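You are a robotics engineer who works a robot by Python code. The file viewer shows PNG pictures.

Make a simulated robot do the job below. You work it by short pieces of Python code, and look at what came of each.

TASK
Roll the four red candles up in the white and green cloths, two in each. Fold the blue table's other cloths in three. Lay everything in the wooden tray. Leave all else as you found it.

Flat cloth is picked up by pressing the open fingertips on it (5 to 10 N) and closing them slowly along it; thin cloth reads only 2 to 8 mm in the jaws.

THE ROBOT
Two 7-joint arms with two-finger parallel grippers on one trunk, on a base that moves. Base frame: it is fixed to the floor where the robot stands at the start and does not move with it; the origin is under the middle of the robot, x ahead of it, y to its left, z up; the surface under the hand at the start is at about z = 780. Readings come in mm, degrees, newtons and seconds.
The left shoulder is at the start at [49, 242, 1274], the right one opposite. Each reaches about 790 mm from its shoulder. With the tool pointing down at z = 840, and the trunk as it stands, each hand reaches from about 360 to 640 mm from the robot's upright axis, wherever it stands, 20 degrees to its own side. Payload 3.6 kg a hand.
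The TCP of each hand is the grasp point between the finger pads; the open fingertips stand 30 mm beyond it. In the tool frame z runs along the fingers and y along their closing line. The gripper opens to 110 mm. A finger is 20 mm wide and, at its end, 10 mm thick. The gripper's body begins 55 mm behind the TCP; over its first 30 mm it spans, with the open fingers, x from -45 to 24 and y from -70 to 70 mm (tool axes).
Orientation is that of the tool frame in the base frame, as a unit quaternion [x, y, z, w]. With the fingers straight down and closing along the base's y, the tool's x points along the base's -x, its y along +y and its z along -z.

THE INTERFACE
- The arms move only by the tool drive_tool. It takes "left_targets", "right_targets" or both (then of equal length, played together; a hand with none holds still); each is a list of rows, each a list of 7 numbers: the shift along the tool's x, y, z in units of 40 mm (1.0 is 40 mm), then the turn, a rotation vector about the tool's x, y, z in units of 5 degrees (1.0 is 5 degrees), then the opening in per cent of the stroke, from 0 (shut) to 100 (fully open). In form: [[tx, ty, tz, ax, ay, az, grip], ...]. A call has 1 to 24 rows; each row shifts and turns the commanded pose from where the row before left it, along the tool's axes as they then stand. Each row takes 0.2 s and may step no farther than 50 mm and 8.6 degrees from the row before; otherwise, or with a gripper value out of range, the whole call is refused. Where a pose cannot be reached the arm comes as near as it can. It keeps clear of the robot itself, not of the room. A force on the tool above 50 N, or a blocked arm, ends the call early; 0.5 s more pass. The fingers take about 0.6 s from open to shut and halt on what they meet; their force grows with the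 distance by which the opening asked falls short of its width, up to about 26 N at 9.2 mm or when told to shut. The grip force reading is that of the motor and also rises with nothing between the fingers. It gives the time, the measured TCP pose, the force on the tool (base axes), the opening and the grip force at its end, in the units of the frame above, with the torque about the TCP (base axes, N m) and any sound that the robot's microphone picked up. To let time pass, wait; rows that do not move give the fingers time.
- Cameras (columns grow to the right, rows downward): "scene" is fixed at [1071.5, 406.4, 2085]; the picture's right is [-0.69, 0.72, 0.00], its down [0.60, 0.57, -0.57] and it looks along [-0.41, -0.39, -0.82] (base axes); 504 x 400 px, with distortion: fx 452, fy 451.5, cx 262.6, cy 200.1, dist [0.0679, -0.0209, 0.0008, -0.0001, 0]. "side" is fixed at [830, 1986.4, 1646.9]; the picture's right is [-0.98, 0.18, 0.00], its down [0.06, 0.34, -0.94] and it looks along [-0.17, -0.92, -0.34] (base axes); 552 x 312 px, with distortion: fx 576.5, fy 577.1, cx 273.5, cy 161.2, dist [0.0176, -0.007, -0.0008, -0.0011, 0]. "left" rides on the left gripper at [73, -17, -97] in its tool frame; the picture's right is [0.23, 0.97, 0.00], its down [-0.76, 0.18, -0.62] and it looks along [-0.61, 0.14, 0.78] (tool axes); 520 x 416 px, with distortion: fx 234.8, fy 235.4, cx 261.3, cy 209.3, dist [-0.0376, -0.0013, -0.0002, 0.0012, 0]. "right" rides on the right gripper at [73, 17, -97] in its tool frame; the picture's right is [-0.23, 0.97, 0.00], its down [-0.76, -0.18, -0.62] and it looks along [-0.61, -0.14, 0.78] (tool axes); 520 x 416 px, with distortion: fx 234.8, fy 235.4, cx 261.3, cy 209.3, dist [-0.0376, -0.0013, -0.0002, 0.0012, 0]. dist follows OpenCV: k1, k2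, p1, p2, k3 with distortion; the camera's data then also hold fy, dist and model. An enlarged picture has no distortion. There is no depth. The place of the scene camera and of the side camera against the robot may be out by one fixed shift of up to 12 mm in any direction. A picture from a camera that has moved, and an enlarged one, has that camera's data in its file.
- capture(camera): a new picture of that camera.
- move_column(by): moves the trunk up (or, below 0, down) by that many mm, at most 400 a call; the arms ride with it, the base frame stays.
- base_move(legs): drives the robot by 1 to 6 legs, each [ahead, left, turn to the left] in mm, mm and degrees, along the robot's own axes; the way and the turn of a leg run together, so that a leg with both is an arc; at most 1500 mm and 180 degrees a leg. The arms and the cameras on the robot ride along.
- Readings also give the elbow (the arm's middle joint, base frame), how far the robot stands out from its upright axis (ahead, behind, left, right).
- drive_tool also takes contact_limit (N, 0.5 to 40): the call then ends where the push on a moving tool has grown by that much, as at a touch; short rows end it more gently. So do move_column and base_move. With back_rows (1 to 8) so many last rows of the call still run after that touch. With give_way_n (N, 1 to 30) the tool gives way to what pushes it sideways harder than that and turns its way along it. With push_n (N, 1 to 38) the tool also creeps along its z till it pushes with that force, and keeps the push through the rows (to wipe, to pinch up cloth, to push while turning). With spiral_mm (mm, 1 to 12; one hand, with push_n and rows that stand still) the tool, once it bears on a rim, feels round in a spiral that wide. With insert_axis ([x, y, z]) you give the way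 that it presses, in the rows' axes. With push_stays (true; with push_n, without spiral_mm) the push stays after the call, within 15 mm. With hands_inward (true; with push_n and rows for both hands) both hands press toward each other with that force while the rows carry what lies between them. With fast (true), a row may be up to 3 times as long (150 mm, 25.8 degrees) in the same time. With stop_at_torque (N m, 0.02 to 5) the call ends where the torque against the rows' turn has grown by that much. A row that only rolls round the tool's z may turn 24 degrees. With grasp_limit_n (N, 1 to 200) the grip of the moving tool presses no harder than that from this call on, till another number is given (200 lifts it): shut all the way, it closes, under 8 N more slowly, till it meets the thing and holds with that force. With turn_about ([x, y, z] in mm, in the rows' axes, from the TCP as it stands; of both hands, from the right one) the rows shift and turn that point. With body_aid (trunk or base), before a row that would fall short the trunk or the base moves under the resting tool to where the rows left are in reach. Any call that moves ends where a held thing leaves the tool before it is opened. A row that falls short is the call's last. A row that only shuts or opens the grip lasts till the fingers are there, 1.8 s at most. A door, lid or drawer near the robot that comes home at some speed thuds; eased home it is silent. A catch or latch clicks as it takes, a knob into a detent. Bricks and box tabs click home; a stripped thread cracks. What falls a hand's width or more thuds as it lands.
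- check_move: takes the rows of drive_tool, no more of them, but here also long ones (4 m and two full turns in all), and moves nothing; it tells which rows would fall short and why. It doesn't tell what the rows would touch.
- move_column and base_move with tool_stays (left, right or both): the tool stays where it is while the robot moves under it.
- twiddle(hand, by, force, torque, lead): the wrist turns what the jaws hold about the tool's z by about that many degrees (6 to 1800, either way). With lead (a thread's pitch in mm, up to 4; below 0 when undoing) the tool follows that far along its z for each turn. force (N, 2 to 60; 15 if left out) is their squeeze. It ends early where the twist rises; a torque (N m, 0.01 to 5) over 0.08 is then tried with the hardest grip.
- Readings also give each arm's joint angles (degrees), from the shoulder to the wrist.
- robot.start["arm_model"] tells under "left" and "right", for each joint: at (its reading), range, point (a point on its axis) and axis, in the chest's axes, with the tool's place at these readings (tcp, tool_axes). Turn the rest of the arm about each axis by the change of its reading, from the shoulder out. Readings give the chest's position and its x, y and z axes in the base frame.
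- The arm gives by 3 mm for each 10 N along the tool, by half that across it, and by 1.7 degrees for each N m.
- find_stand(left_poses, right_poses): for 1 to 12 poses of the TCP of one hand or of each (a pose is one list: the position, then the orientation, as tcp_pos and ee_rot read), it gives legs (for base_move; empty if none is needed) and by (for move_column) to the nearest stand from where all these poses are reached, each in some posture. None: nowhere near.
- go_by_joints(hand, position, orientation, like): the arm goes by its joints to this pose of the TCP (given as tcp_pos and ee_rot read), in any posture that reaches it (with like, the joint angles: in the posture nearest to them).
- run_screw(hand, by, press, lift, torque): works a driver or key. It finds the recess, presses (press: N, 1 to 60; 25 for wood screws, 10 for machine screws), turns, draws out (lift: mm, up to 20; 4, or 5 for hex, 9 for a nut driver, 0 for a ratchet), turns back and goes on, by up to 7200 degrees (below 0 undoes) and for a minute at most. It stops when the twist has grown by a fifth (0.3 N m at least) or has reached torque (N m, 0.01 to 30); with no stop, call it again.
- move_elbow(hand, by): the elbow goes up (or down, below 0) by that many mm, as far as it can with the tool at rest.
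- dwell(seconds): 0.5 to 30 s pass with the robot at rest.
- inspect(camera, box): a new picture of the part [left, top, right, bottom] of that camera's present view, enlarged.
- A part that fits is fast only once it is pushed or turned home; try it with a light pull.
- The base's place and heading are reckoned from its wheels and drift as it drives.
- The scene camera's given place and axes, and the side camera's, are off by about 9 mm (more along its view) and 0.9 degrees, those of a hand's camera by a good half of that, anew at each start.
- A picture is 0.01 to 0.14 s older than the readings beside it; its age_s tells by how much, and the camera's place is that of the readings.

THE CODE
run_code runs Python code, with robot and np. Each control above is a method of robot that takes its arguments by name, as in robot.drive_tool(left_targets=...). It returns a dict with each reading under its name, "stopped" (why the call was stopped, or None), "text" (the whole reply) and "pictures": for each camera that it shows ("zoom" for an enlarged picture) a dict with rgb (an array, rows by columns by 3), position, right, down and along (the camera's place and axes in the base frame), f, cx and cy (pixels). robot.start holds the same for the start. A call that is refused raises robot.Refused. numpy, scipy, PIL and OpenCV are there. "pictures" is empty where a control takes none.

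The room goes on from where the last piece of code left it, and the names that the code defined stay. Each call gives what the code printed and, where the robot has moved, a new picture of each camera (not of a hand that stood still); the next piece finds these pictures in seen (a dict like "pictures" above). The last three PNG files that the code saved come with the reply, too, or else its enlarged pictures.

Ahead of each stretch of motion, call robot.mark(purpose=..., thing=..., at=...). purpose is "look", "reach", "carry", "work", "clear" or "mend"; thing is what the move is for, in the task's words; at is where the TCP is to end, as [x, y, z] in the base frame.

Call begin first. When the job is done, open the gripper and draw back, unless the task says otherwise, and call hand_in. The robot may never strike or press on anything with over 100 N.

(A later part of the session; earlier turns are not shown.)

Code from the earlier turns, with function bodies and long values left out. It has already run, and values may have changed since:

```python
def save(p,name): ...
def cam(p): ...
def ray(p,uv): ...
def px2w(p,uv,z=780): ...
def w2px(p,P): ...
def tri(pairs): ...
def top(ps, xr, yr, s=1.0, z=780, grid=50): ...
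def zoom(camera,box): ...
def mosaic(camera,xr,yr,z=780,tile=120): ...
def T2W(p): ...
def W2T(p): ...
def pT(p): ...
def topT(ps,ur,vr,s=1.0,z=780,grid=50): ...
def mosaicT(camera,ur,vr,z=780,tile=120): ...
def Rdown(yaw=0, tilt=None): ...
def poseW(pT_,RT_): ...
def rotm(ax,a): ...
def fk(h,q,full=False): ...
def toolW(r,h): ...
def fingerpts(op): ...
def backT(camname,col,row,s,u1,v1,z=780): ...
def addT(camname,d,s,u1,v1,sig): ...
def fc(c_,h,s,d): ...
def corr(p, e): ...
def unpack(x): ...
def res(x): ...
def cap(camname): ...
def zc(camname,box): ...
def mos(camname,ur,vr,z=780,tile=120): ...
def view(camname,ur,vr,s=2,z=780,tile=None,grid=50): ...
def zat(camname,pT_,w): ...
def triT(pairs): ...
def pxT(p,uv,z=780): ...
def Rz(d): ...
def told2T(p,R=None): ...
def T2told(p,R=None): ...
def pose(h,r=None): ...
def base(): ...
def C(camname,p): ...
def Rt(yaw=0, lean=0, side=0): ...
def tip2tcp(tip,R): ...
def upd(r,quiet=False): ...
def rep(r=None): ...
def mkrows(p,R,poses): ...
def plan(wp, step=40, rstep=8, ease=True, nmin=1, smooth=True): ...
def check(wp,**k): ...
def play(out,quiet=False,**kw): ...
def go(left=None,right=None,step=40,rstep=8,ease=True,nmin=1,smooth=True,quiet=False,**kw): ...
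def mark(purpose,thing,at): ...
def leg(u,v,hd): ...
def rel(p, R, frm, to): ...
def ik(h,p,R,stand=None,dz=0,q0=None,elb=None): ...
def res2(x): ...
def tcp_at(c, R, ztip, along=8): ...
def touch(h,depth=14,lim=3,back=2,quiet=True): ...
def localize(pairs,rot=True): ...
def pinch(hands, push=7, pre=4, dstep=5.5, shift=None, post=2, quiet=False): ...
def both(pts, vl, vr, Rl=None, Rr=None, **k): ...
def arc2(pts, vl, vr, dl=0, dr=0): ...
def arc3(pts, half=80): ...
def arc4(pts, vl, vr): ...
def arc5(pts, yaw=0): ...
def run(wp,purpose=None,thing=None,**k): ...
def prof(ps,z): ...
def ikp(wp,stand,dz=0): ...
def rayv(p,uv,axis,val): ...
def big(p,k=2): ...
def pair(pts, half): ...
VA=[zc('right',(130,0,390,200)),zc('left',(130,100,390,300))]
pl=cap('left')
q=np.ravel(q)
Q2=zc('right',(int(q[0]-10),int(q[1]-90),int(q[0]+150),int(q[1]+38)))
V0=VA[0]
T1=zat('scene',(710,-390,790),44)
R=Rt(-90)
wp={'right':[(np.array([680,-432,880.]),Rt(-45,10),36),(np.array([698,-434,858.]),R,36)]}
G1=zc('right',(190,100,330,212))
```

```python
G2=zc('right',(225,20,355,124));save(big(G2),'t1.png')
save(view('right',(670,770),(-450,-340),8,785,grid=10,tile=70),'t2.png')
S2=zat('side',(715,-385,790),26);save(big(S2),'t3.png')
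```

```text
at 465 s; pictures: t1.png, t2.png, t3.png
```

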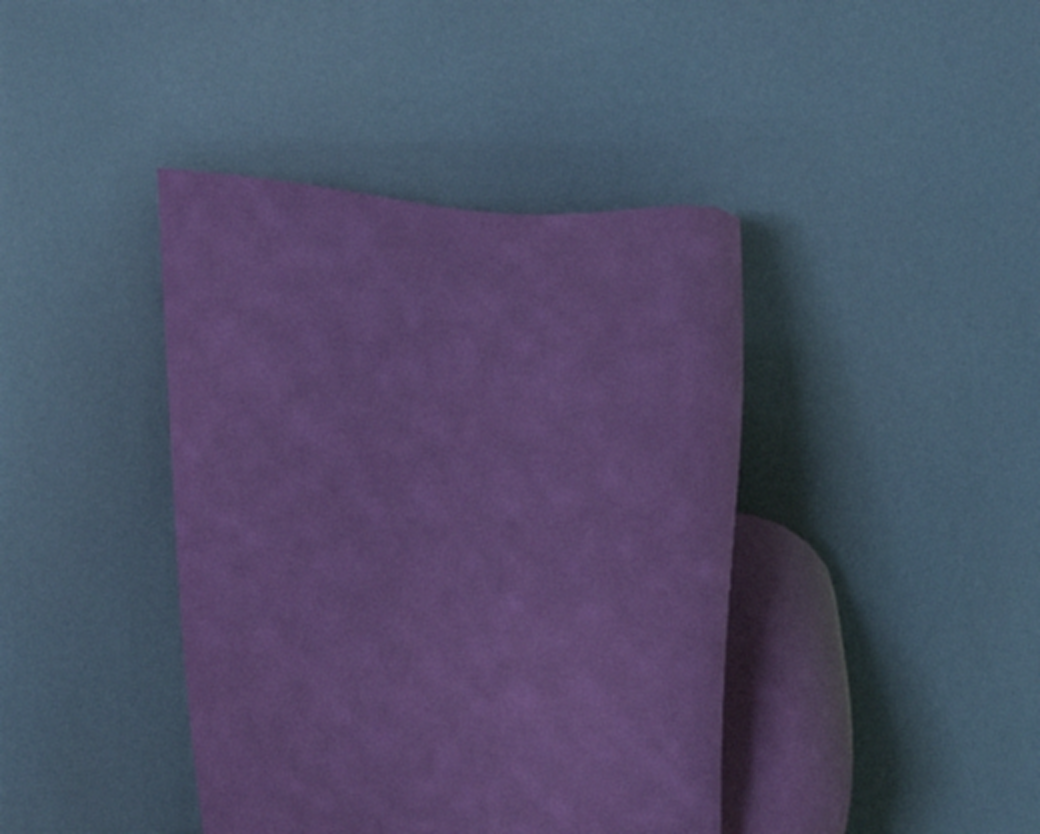

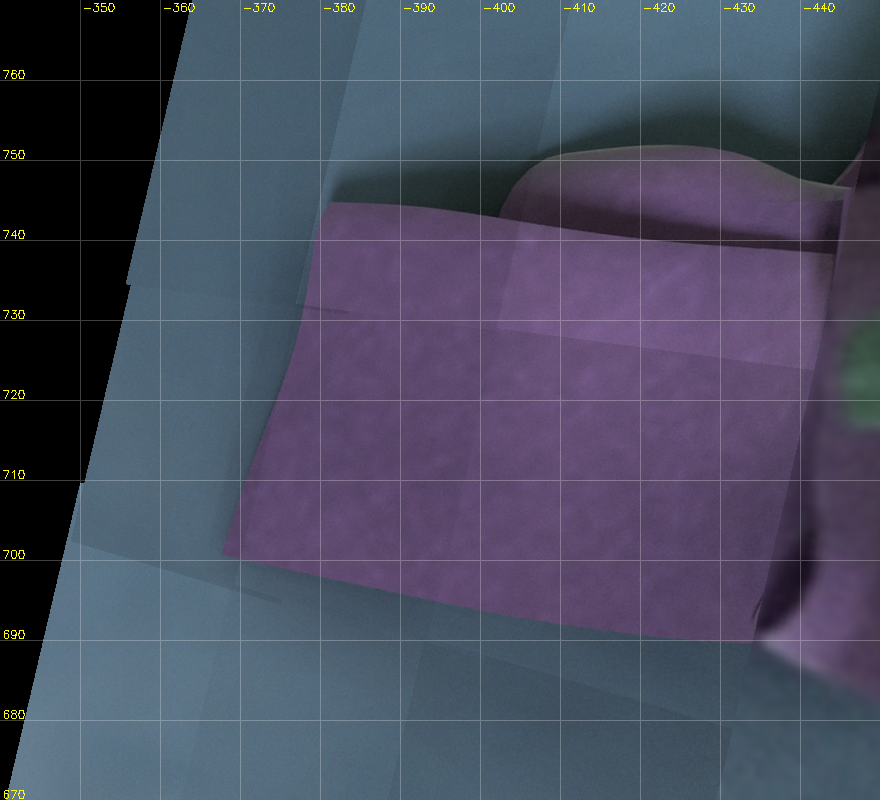

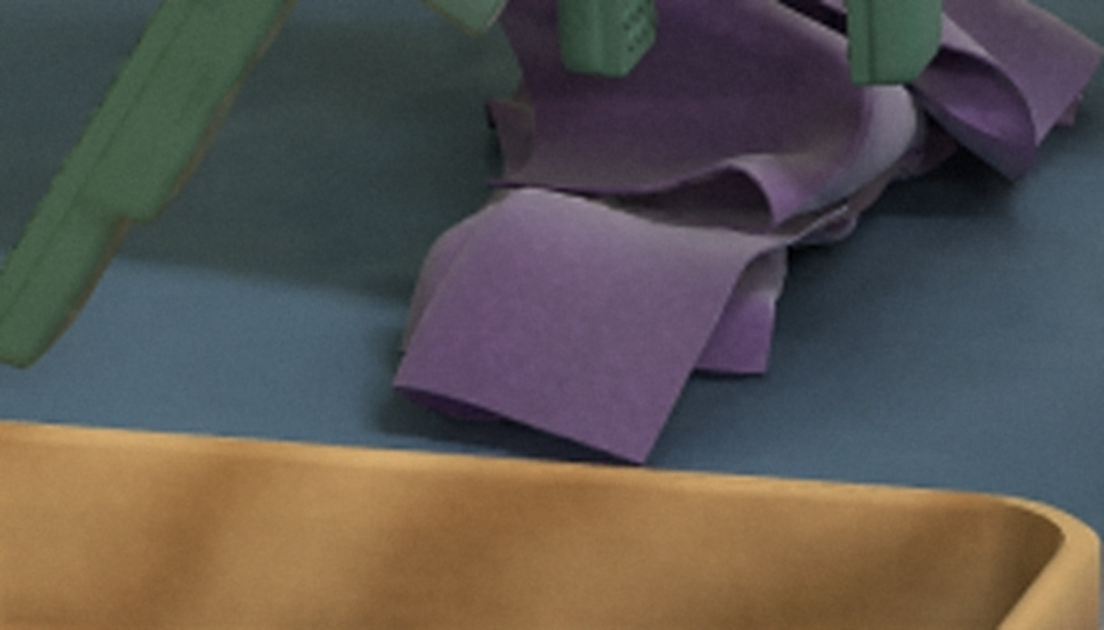

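```python
mark('reach','purple cloth',(720,-378,830))
upd(robot.base_move(legs=[leg(78,-245.4,0)]),True)
R=Rt(-97,0,-2.5)
ikp({'right':[(tip2tcp([720,-378,783],R),R,None),(tip2tcp([735,-380,783],R),R,None)]},None)
run({'right':[(tip2tcp([716,-392,822],R),R,29),(tip2tcp([720,-378,802],R),R,29)]},step=20)
save(view('right',(670,770),(-430,-330),8,785,grid=10,tile=70),'t2.png')
```

```text
r [ 719. -378.  813.] [  70.   -1.  -39.   35.   65. -105.  152.] 0.0 [ 437. -467. 1033.]
r [ 734. -380.  813.] [ 79.  -7. -44.  11.  65. -91. 139.] 0.7 [ 451. -432. 1082.]
t 467.5 stopped: None base [  78.  -247.1    0.1] chest z 1170.1
  l tcp [ 726.9 -131.8  911.4] z [ 0.5   0.01 -0.86] y [0.86 0.   0.5 ] F [-0.3  0.4  0.4] op 28.9 ff 0.0 elb [ 417.   65. 1007.] q [  65   17  -52   81   62 -102  -13]
  r tcp [ 718.7 -378.3  832. ] z [ 0.04 -0.01 -1.  ] y [ 0.99 -0.12  0.04] F [ 0.3  0.3 -0.1] op 29.3 ff 0.0 elb [ 431. -480. 1018.] q [  67    1  -36   46   68 -116  159]
   right joints allow a turn about the tool's z of : [10.0, -330.0]
at 467 s; pictures: scene, right, left, side, t2.png
```

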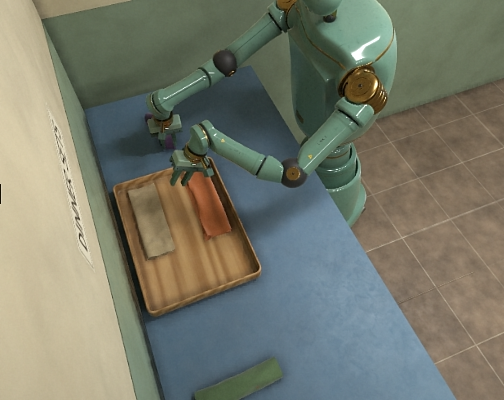

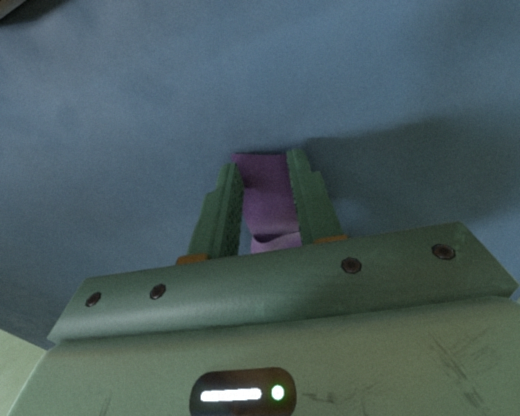

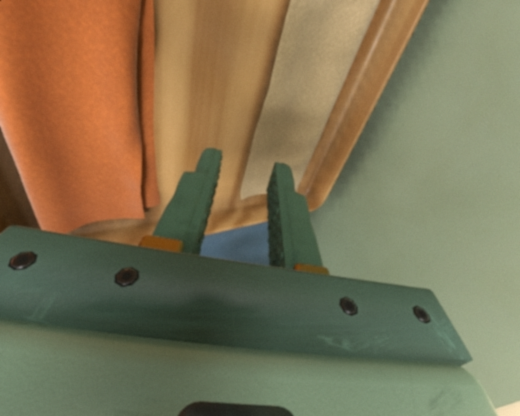

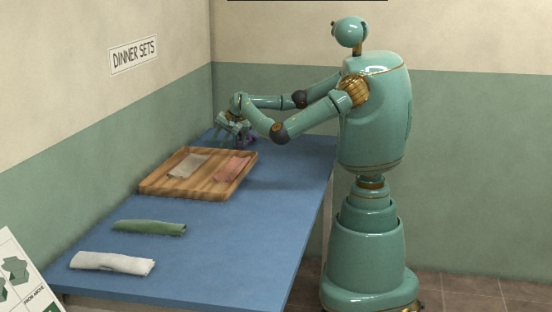

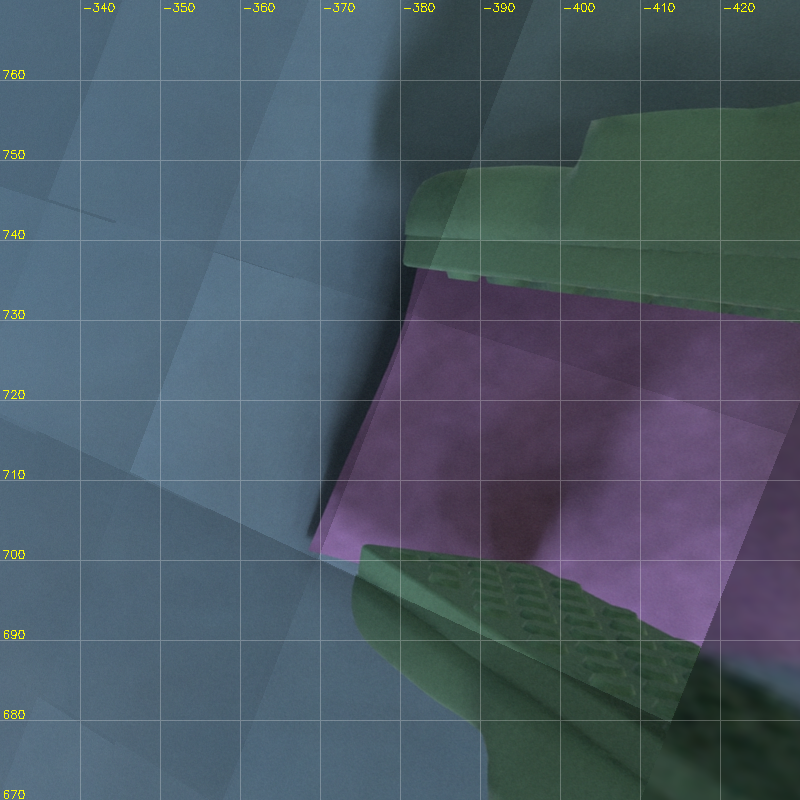

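```python
R=Rt(-97,0,-2.5)
run({'right':[(tip2tcp([719.5,-380,789],R),R,29)]},step=10,quiet=True)
mark('work','purple cloth',(729,-381,812))
pinch(['right'],shift={'right':10},pre=5)
save(big(zc('right',(190,100,330,212))),'t1.png');save(big(zat('side',(715,-385,790),26)),'t3.png')
```

```text
t 471.2 stopped: None base [  78.  -247.1    0.1] chest z 1170.2
  l tcp [ 726.5 -131.7  911.6] z [ 0.5   0.01 -0.86] y [0.86 0.   0.5 ] F [-0.3  0.3  0.2] op 28.9 ff 0.1 elb [ 417.   65. 1007.] q [  65   17  -52   81   62 -102  -13]
  r tcp [ 729.1 -380.2  815. ] z [ 0.05 -0.   -1.  ] y [ 0.99 -0.12  0.05] F [-0.1  0.6  6.3] op 2.4 ff 25.8 elb [ 436. -471. 1029.] q [  69    0  -37   37   64 -107  152]
   left_mean force : [-0.02, 0.41, 0.23]
   right_mean force : [-1.13, 1.14, 6.69]
   right joints allow a turn about the tool's z of : [20.0, -320.0]
at 471 s; pictures: scene, right, side, t1.png, t3.png
```

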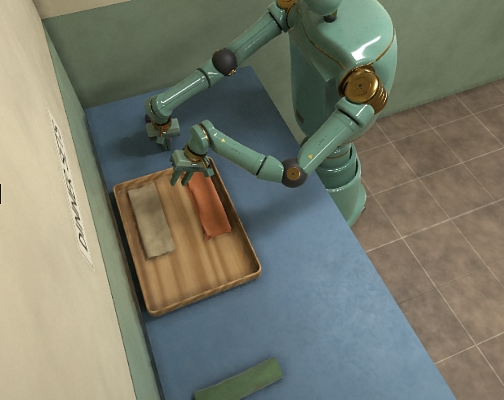

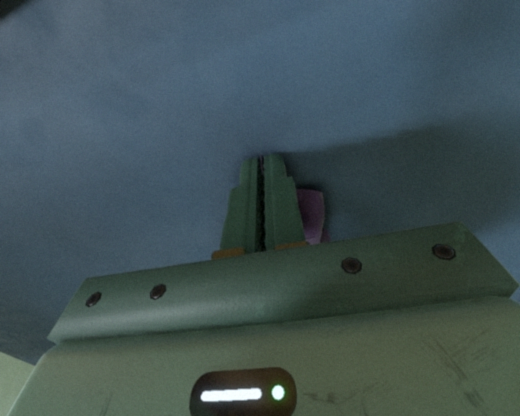

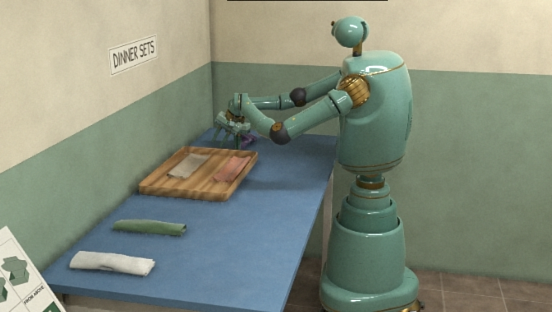

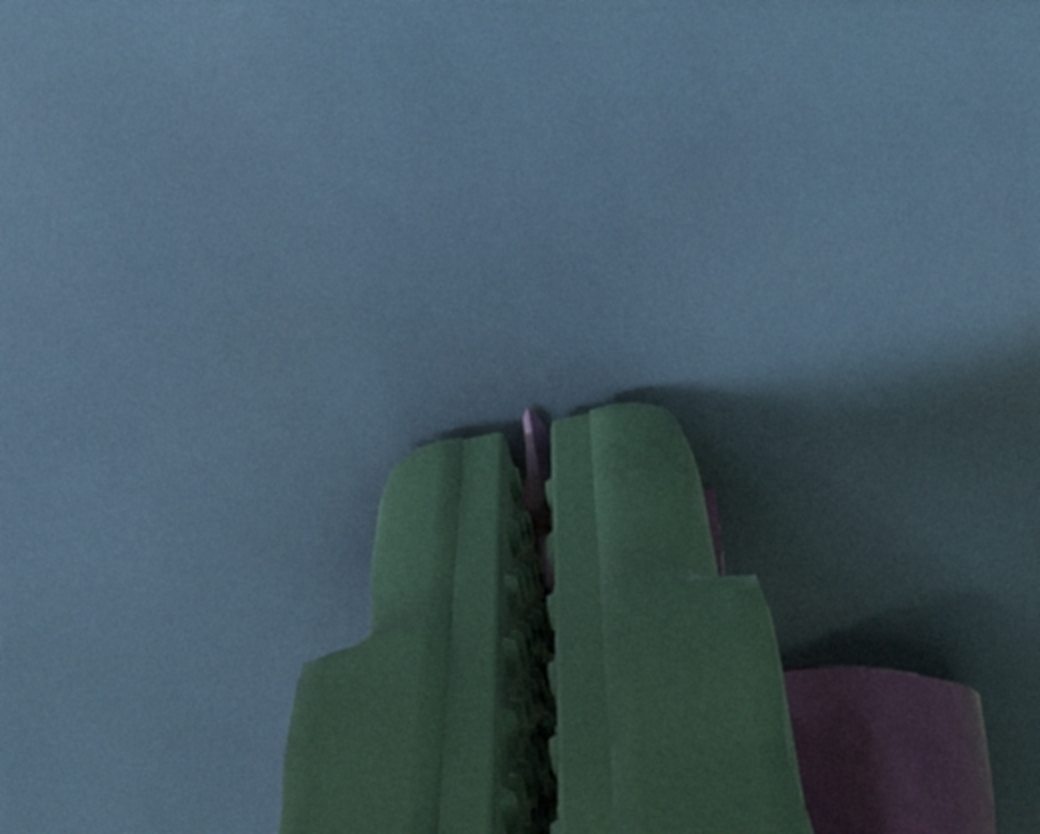

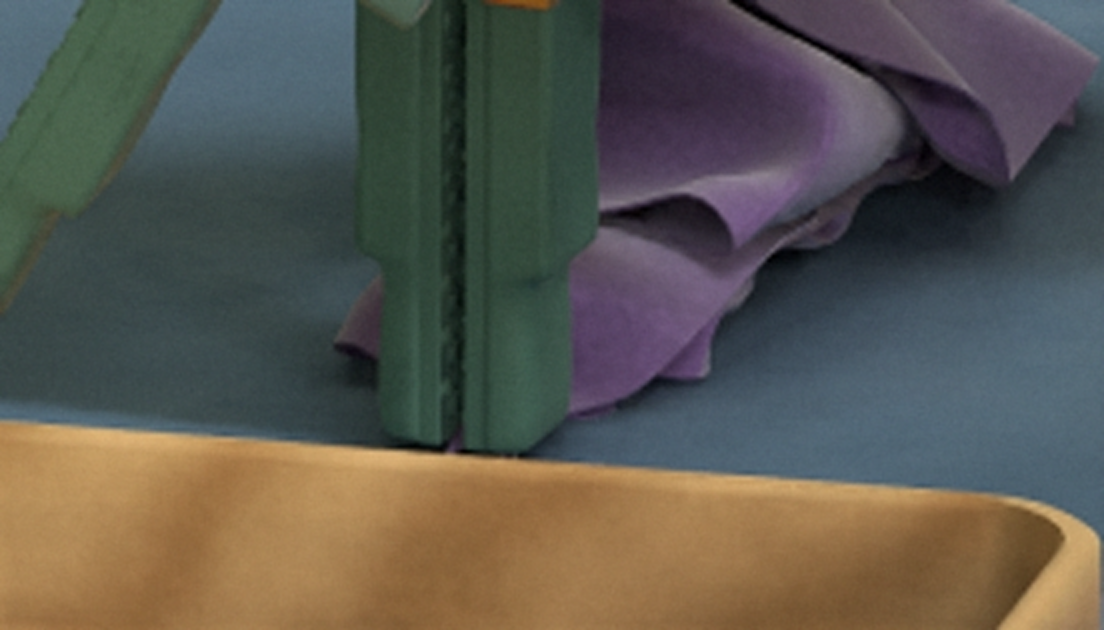

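```python
def tp(p,R,o=None): return (tip2tcp(p,R),R,o)
wp={'right':[tp([722,-382,815],Rt(-92,-3,-3)),tp([660,-375,960],Rt(-72,-25)),tp([570,-335,1100],Rt(-62,-48)),tp([510,-300,1190],Rt(-60,-62))],
    'left':[tp([730,-128,890],Rt(-90,0,-30),30),tp([660,-95,905],Rt(-90,12,-24),36),tp([570,-80,915],Rt(-80,30,-10),44),tp([480,-90,920],Rt(-70,45),50)]}
ikp(wp,None)
r=check(wp)
```

```text
r [ 720. -384.  845.] [  68.    2.  -34.   44.   69. -113.  151.] 0.0 [ 435. -484. 1028.]
r [ 664. -387.  987.] [  75.   19.  -42.   66.  126. -135.  160.] 0.0 [ 439. -574. 1065.]
r [ 580. -355. 1120.] [  82.   27.  -43.   80.  161. -132.  170.] 0.0 [ 435. -613. 1101.]
r [ 523. -323. 1204.] [  82.   29.  -39.   92.  163. -113.  171.] 12.0 [ 432. -623. 1107.]
l [ 715. -128.  916.] [  65.   17.  -52.   83.   64. -105.  -11.] 0.0 [ 417.   66. 1009.]
l [648. -89. 932.] [  59.   32.  -46.  102.   82. -108.   -5.] 0.0 [ 379.  141. 1003.]
l [562. -66. 941.] [ 48.  46. -37. 117. 100. -98.   3.] 0.0 [ 317.  208. 1003.]
l [473. -70. 941.] [ 22.  55. -20. 133. 101. -80.   1.] 0.0 [224. 245. 992.]
13 rows: right hand would fall short: row 11, 12 (row 11: joint 5, 7 at its end (1 is at the shoulder); short by 10.0 mm and 1.0 degrees; another posture of the arm reaches the last pose; with body_aid the robot looks for a place from which the rows are in reach)
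at 471 s; pictures: scene, side
```

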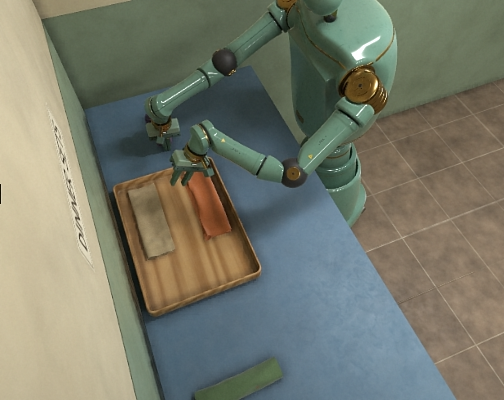

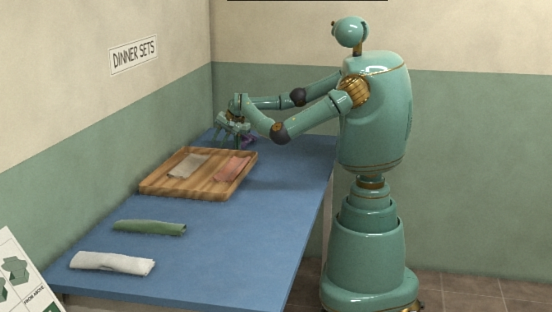

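```python
def Ra(yaw,tilt,roll=0): return Rt(yaw,0,-tilt)@rotm([0,0,1],np.radians(roll))
for roll in (0,25,-25):
    wp['right']=[tp([722,-382,815],Ra(-94,4)),tp([665,-378,960],Ra(-80,22,roll*.3)),tp([590,-340,1100],Ra(-68,44,roll*.7)),tp([530,-300,1190],Ra(-62,62,roll))]
    print(roll,wp['right'][-1][1].round(2).T.tolist());ikp({'right':wp['right']},None);r=check(wp)
```

```text
0 [[-0.47, 0.88, 0.0], [0.41, 0.22, 0.88], [0.78, 0.41, -0.47]]
r [ 720. -382.  845.] [  68.    1.  -36.   44.   67. -114.  154.] 0.0 [ 435. -480. 1027.]
r [ 654. -380.  988.] [  52.   -4.  -14.   98.   79. -163.  171.] 2.3 [ 388. -461.  960.]
r [ 571. -348. 1122.] [ 165.   20. -146.  124.   95.  -27.  171.] 11.3 [ 300. -580. 1430.]
r [ 507. -312. 1204.] [ 169.   37. -129.  133.   93.  -37.  171.] 34.5 [ 264. -657. 1408.]
13 rows: right hand would fall short: row 6, 7, 8, 9, 10 (row 6: joint 6, 7 at its end (1 is at the shoulder); short by 39.0 mm and 6.0 degrees; another posture of the arm reaches the last pose; with body_aid the robot looks for a place from which the rows are in reach)
25 [[-0.25, 0.89, 0.37], [0.57, -0.17, 0.8], [0.78, 0.41, -0.47]]
r [ 720. -382.  845.] [  68.    1.  -36.   44.   67. -114.  154.] 0.0 [ 435. -480. 1027.]
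r [ 654. -380.  988.] [  51.  -16.   -2.   98.   61. -163.  163.] 0.0 [ 376. -401.  963.]
r [ 571. -348. 1122.] [  46.  -22.   -9.  130.   64. -163.  167.] 28.9 [ 350. -368.  954.]
r [ 507. -312. 1204.] [  48.  -22.  -18.  143.   63. -154.  171.] 38.3 [ 357. -364.  963.]
13 rows: right hand would fall short: row 6, 7, 8, 9, 10, 11, 12, 13 (row 6: the arm would meet the robot's body; short by 17.0 mm and 2.0 degrees; another posture of the arm reaches the last pose; with body_aid the robot looks for a place from which the rows are in reach)
-25 [[-0.6, 0.71, -0.37], [0.18, 0.57, 0.8], [0.78, 0.41, -0.47]]
r [ 720. -382.  845.] [  68.    1.  -36.   44.   67. -114.  154.] 0.0 [ 435. -480. 1027.]
r [ 654. -380.  988.] [  66.   21.  -44.   98.   92. -134.  170.] 0.0 [ 417. -582. 1022.]
r [ 571. -348. 1122.] [  75.   27.  -42.  127.  101. -136.  171.] 0.0 [ 424. -614. 1068.]
r [ 507. -312. 1204.] [  92.   31.  -50.  141.   95. -123.  171.] 0.0 [ 434. -631. 1149.]
13 rows: every row is in reach
at 471 s; pictures: scene, side
```

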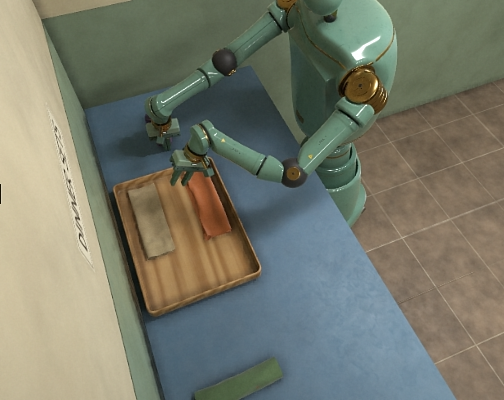

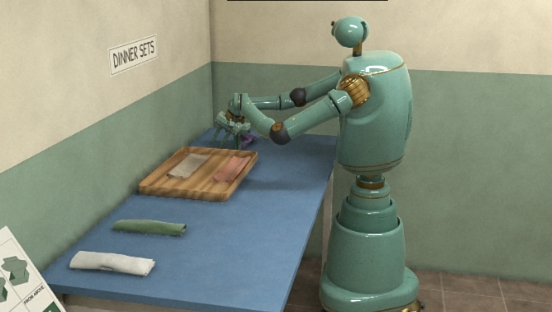

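```python
def Rp(yaw,pitch,az=0): return Rz(az)@rotm([0,1,0],np.radians(-pitch))@Rz(-az)@Rt(yaw)
print(Rp(90,55)[:,2])
wp['right']=[tp([722,-382,815],Rp(-88,4)),tp([675,-385,945],Rp(-35,20,10)),tp([600,-350,1090],Rp(35,42,15)),tp([530,-300,1190],Rp(100,60,20))]
ikp({'right':wp['right']},None)
run(wp,'work','purple cloth',step=30,rstep=8)
save(big(zat('side',(530,-290,990),200)),'t1.png');save(big(zat('scene',(530,-290,990),150)),'t2.png')
```

```text
[ 0.82  0.   -0.57]
r [ 720. -382.  845.] [  68.    2.  -36.   45.   67. -113.  148.] 0.0 [ 435. -482. 1027.]
r [ 665. -387.  973.] [  65.   19.  -42.   93.   90. -133.  128.] 0.0 [ 416. -574. 1016.]
r [ 581. -355. 1112.] [  73.   24.  -42.  125.  104. -146.   89.] 0.0 [ 427. -599. 1058.]
r [ 506. -309. 1205.] [  87.   18.  -44.  139.  116. -162.   54.] 0.0 [ 455. -567. 1121.]
t 477.5 stopped: None base [  78.  -247.1    0.1] chest z 1170.2
  l tcp [473.3 -70.2 941. ] z [ 0.24 -0.66 -0.71] y [0.94 0.34 0.  ] F [-0.1  0.7  0.5] op 49.9 ff 0.2 elb [213. 248. 992.] q [ 19  56 -17 134 101 -79  -2]
  r tcp [ 507.3 -308.9 1202. ] z [ 0.81  0.29 -0.5 ] y [-0.53 -0.   -0.85] F [ 0.  -0.3 -0.7] op 2.6 ff 10.9 elb [ 445. -608. 1181.] q [  99   27  -55  140  106 -138   47]
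   left joints allow a turn about the tool's z of : [170.0, -170.0]
   right joints allow a turn about the tool's z of : [130.0, -230.0]
at 478 s; pictures: scene, right, left, side, t1.png, t2.png
```

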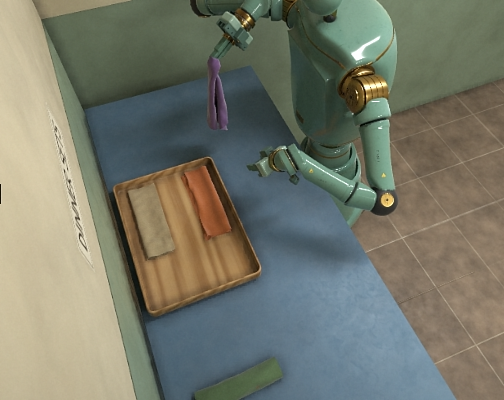

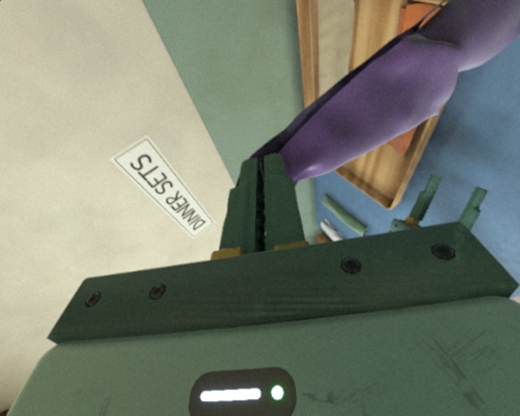

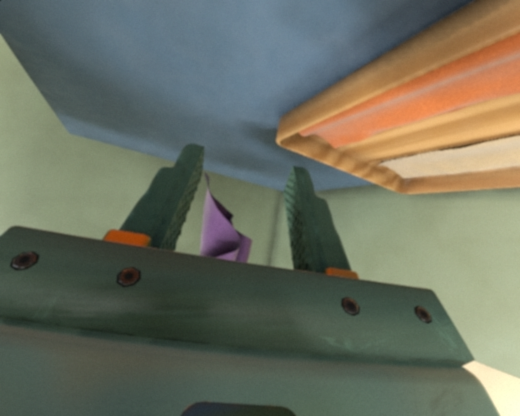

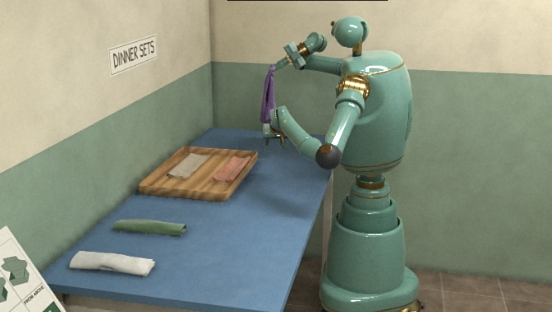

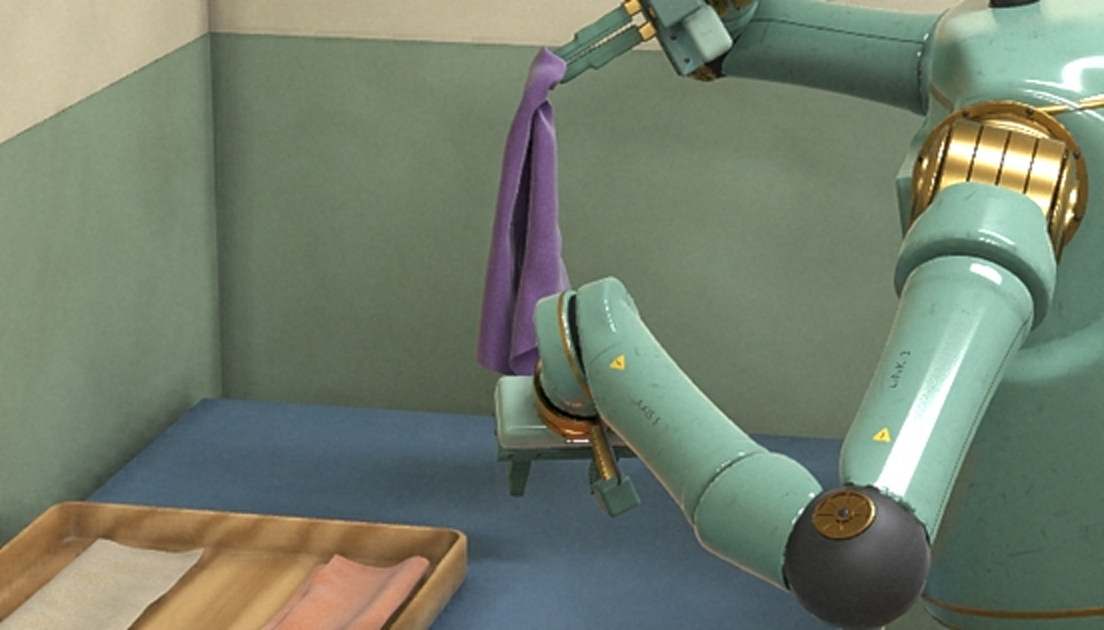

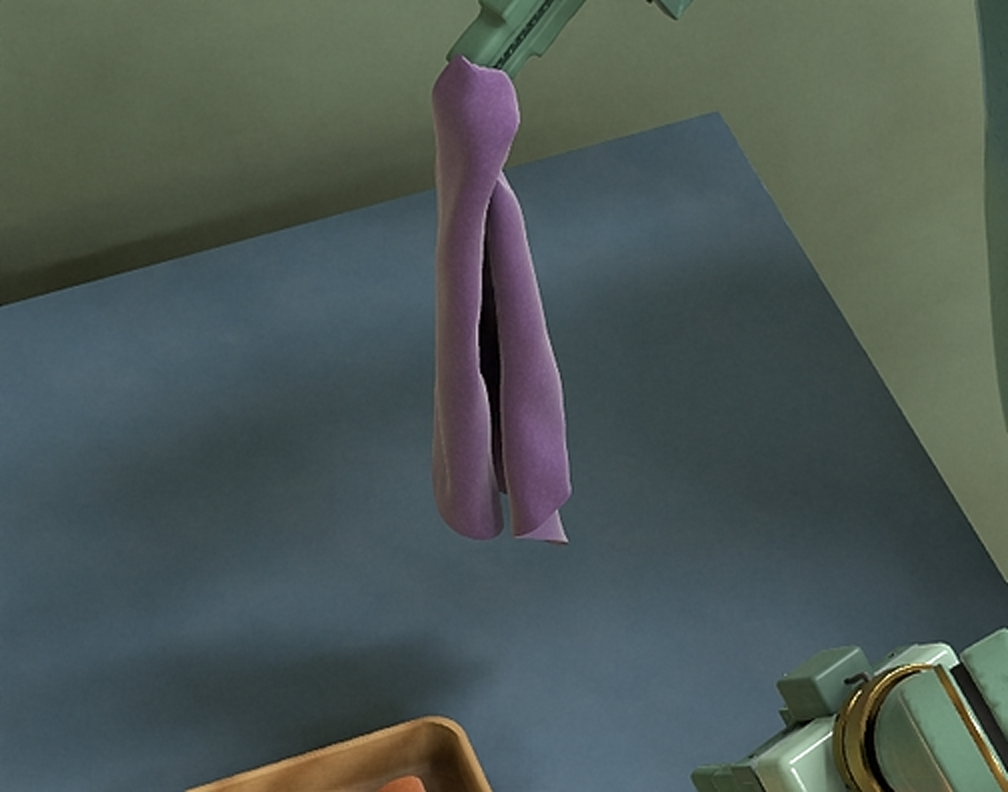

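```python
H1=zc('left',(165,160,295,264));H2=zc('right',(340,0,520,144))
H3=zat('scene',(540,-290,900),60);H4=zat('side',(540,-290,960),80)
save(np.hstack([big(H1,1.6),big(H2,1.6)]),'t1.png');save(big(H3),'t2.png');save(big(H4),'t3.png')
print(np.round(pT(H1)['position']) if 'position' in pT(H1) else pT(H1).keys())
```

```text
[426.  39. 957.]
at 481 s; pictures: t1.png, t2.png, t3.png
```

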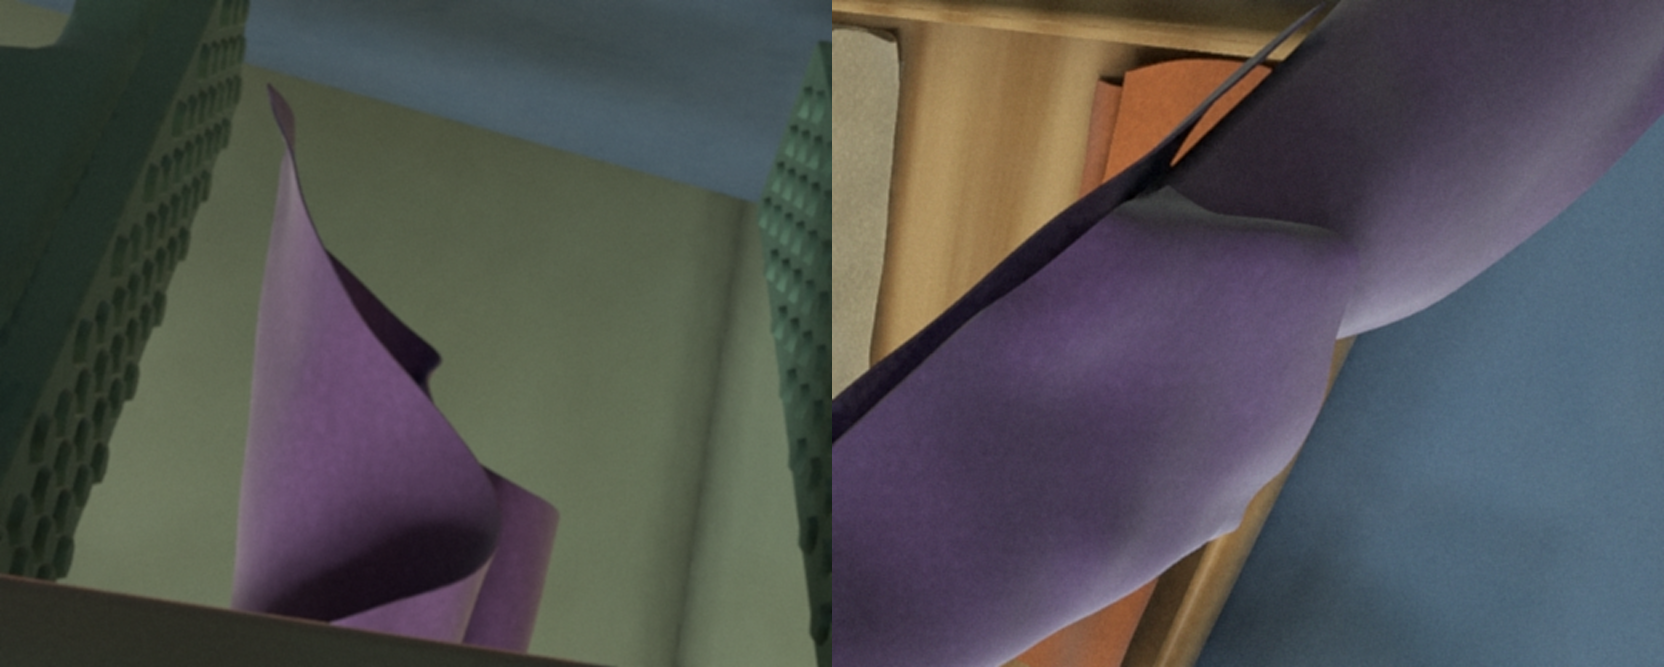

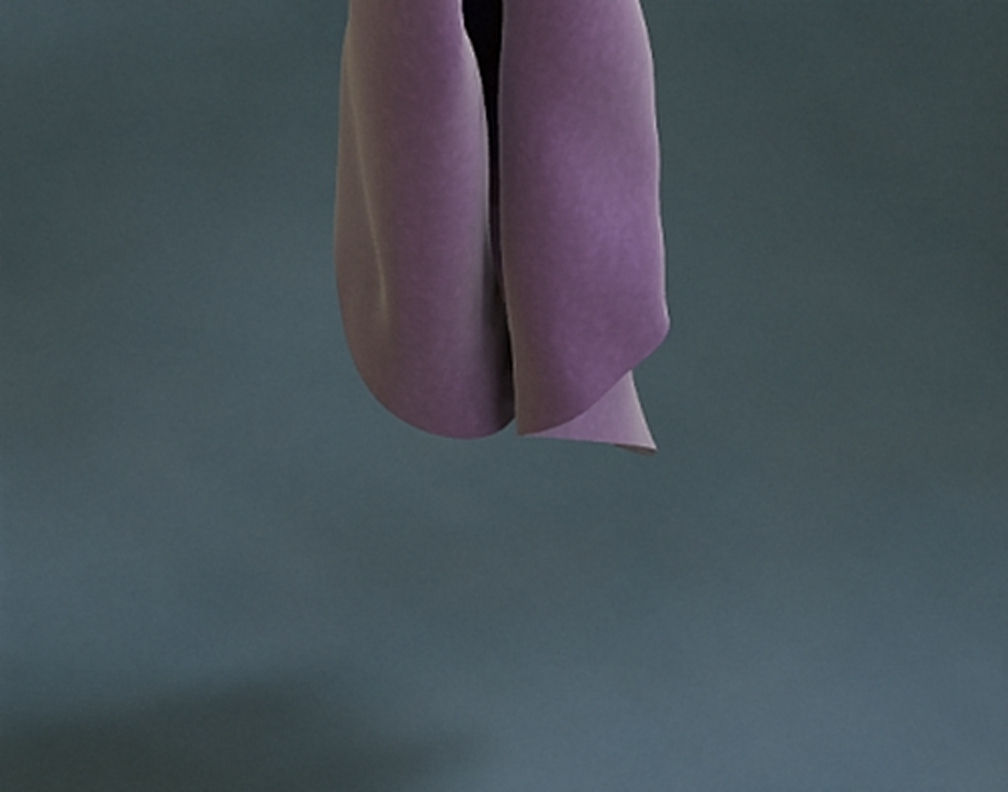

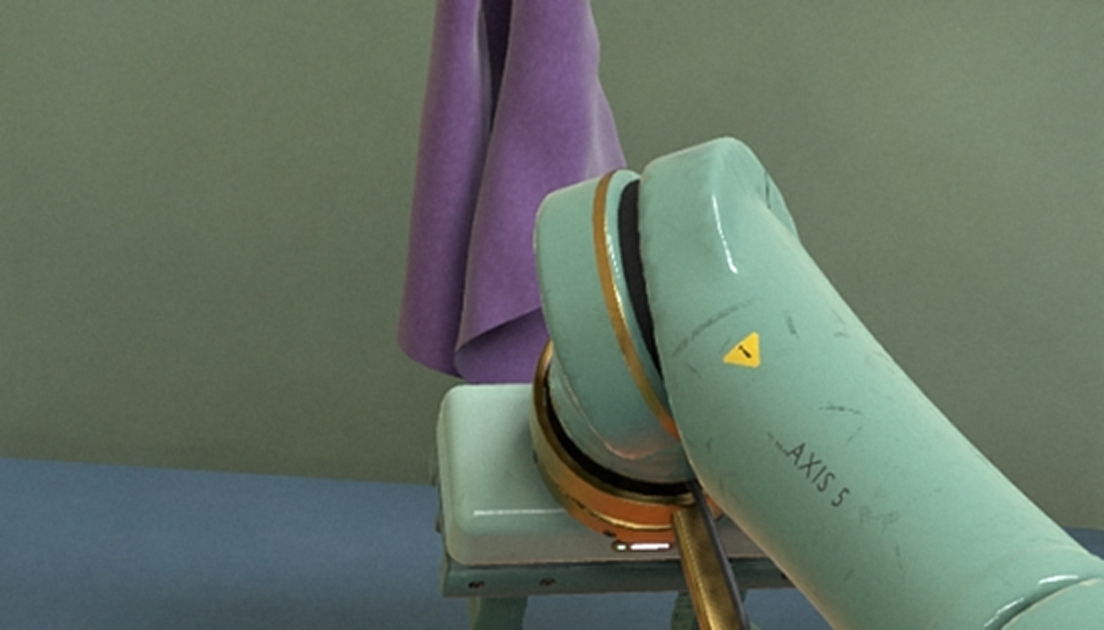

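```python
wp={'right':[tp([540,-300,1190],Rp(45,60,10)),tp([548,-305,1190],Rp(-12,60,0))],
    'left':[tp([445,-125,945],Rt(-58,45),50),tp([420,-165,975],Rt(-45,45),50)]}
ikp(wp,None)
run(wp,'work','purple cloth',step=20,rstep=7)
robot.dwell(seconds=1.0)
H3=zat('scene',(550,-305,930),80);H4=zat('side',(550,-305,980),130);pl=cap('left');q=np.ravel(w2px(pl,T2W([550,-305,900])));print(q)
H1=zc('left',(int(q[0]-90),max(0,int(q[1]-80)),int(q[0]+90),max(0,int(q[1]-80))+144))
save(big(H1),'t1.png');save(big(H3),'t2.png');save(big(H4),'t3.png')
```

```text
r [ 514. -305. 1205.] [ 111.   26.  -69.  135.  106. -136.  104.] 0.0 [ 440. -601. 1234.]
r [ 522. -305. 1205.] [ 124.   23.  -82.  131.  109. -132.  162.] 0.0 [ 424. -587. 1296.]
l [ 434. -107.  966.] [  19.   36.  -12.  143.   98. -106.   27.] 21.2 [227. 174. 921.]
l [ 405. -150.  996.] [  40.   27.  -30.  143.  106. -132.   71.] 61.4 [323. 122. 934.]
Traceback (most recent call last):
  File "code142", line 4, in <module>
    run(wp,'work','purple cloth',step=20,rstep=7)
    ~~~^^^^^^^^^^^^^^^^^^^^^^^^^^^^^^^^^^^^^^^^^^
  File "code77", line 14, in run
    if 'every row' not in c['text']: raise RuntimeError('%d rows: '%n+c['text'])
                                     ^^^^^^^^^^^^^^^^^^^^^^^^^^^^^^^^^^^^^^^^^^^
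RuntimeError: 16 rows: left hand would fall short: row 6, 7, 8, 9, 10, 11, 12, 13, 14, 15, 16 (row 6: joint 4 at its end (1 is at the shoulder); short by 8.0 mm and 2.0 degrees; the last pose is in reach with the trunk moved by 150.0 mm; with body_aid the robot looks for a place from which the rows are in reach)
at 481 s; pictures: scene, side
```

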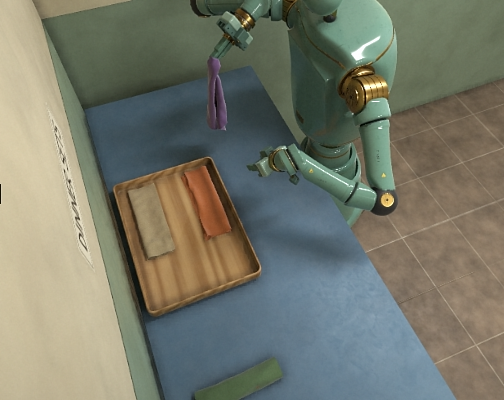

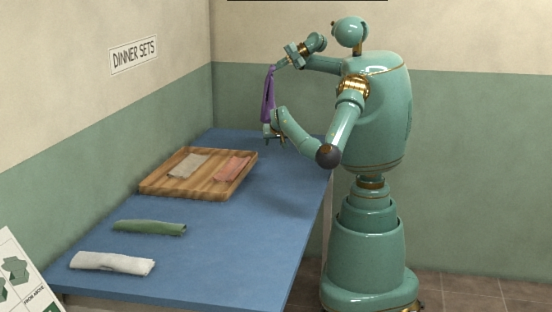

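```python
mark('work','purple cloth',(400,-280,1202))
upd(robot.base_move(legs=[leg(-30,-215,0)]),True)
wp={'right':[tp([480,-280,1190],Rp(45,60,12)),tp([530,-290,1190],Rp(-12,60,0))],
    'left':[tp([385,-95,945],Rt(-58,45),50),tp([400,-150,975],Rt(-45,45),50)]}
run(wp,step=20,rstep=7)
def hang(c=(530,-290)):
    global H1,H3,H4
    H3=zat('scene',(*c,930),80);H4=zat('side',(*c,980),130);pl=cap('left');q=np.ravel(w2px(pl,T2W([*c,900])))
    H1=zc('left',(int(q[0]-90),max(0,int(q[1]-80)),int(q[0]+90),max(0,int(q[1]-80))+144))
    save(big(H1),'t1.png');save(big(H3),'t2.png');save(big(H4),'t3.png')
hang()
```

```text
t 486.6 stopped: None base [ -30.1 -216.4   -0.2] chest z 1170.3
  l tcp [ 385.5 -135.   995.8] z [ 0.5  -0.5  -0.71] y [ 0.71  0.71 -0.  ] F [0.3 0.7 0.2] op 49.9 ff 0.0 elb [213. 196. 962.] q [  43   36  -40  142   76 -105   60]
  r tcp [ 505.4 -290.3 1204.5] z [ 0.87 -0.   -0.5 ] y [0.1  0.98 0.18] F [ 0.2 -0.4 -0.7] op 2.5 ff 10.7 elb [ 342. -558. 1194.] q [ 102   24  -66  118   93 -136  139]
   left joints allow a turn about the tool's z of : [240.0, -120.0]
   right joints allow a turn about the tool's z of : [30.0, -310.0]
at 487 s; pictures: scene, right, left, side, t1.png, t2.png, t3.png
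```

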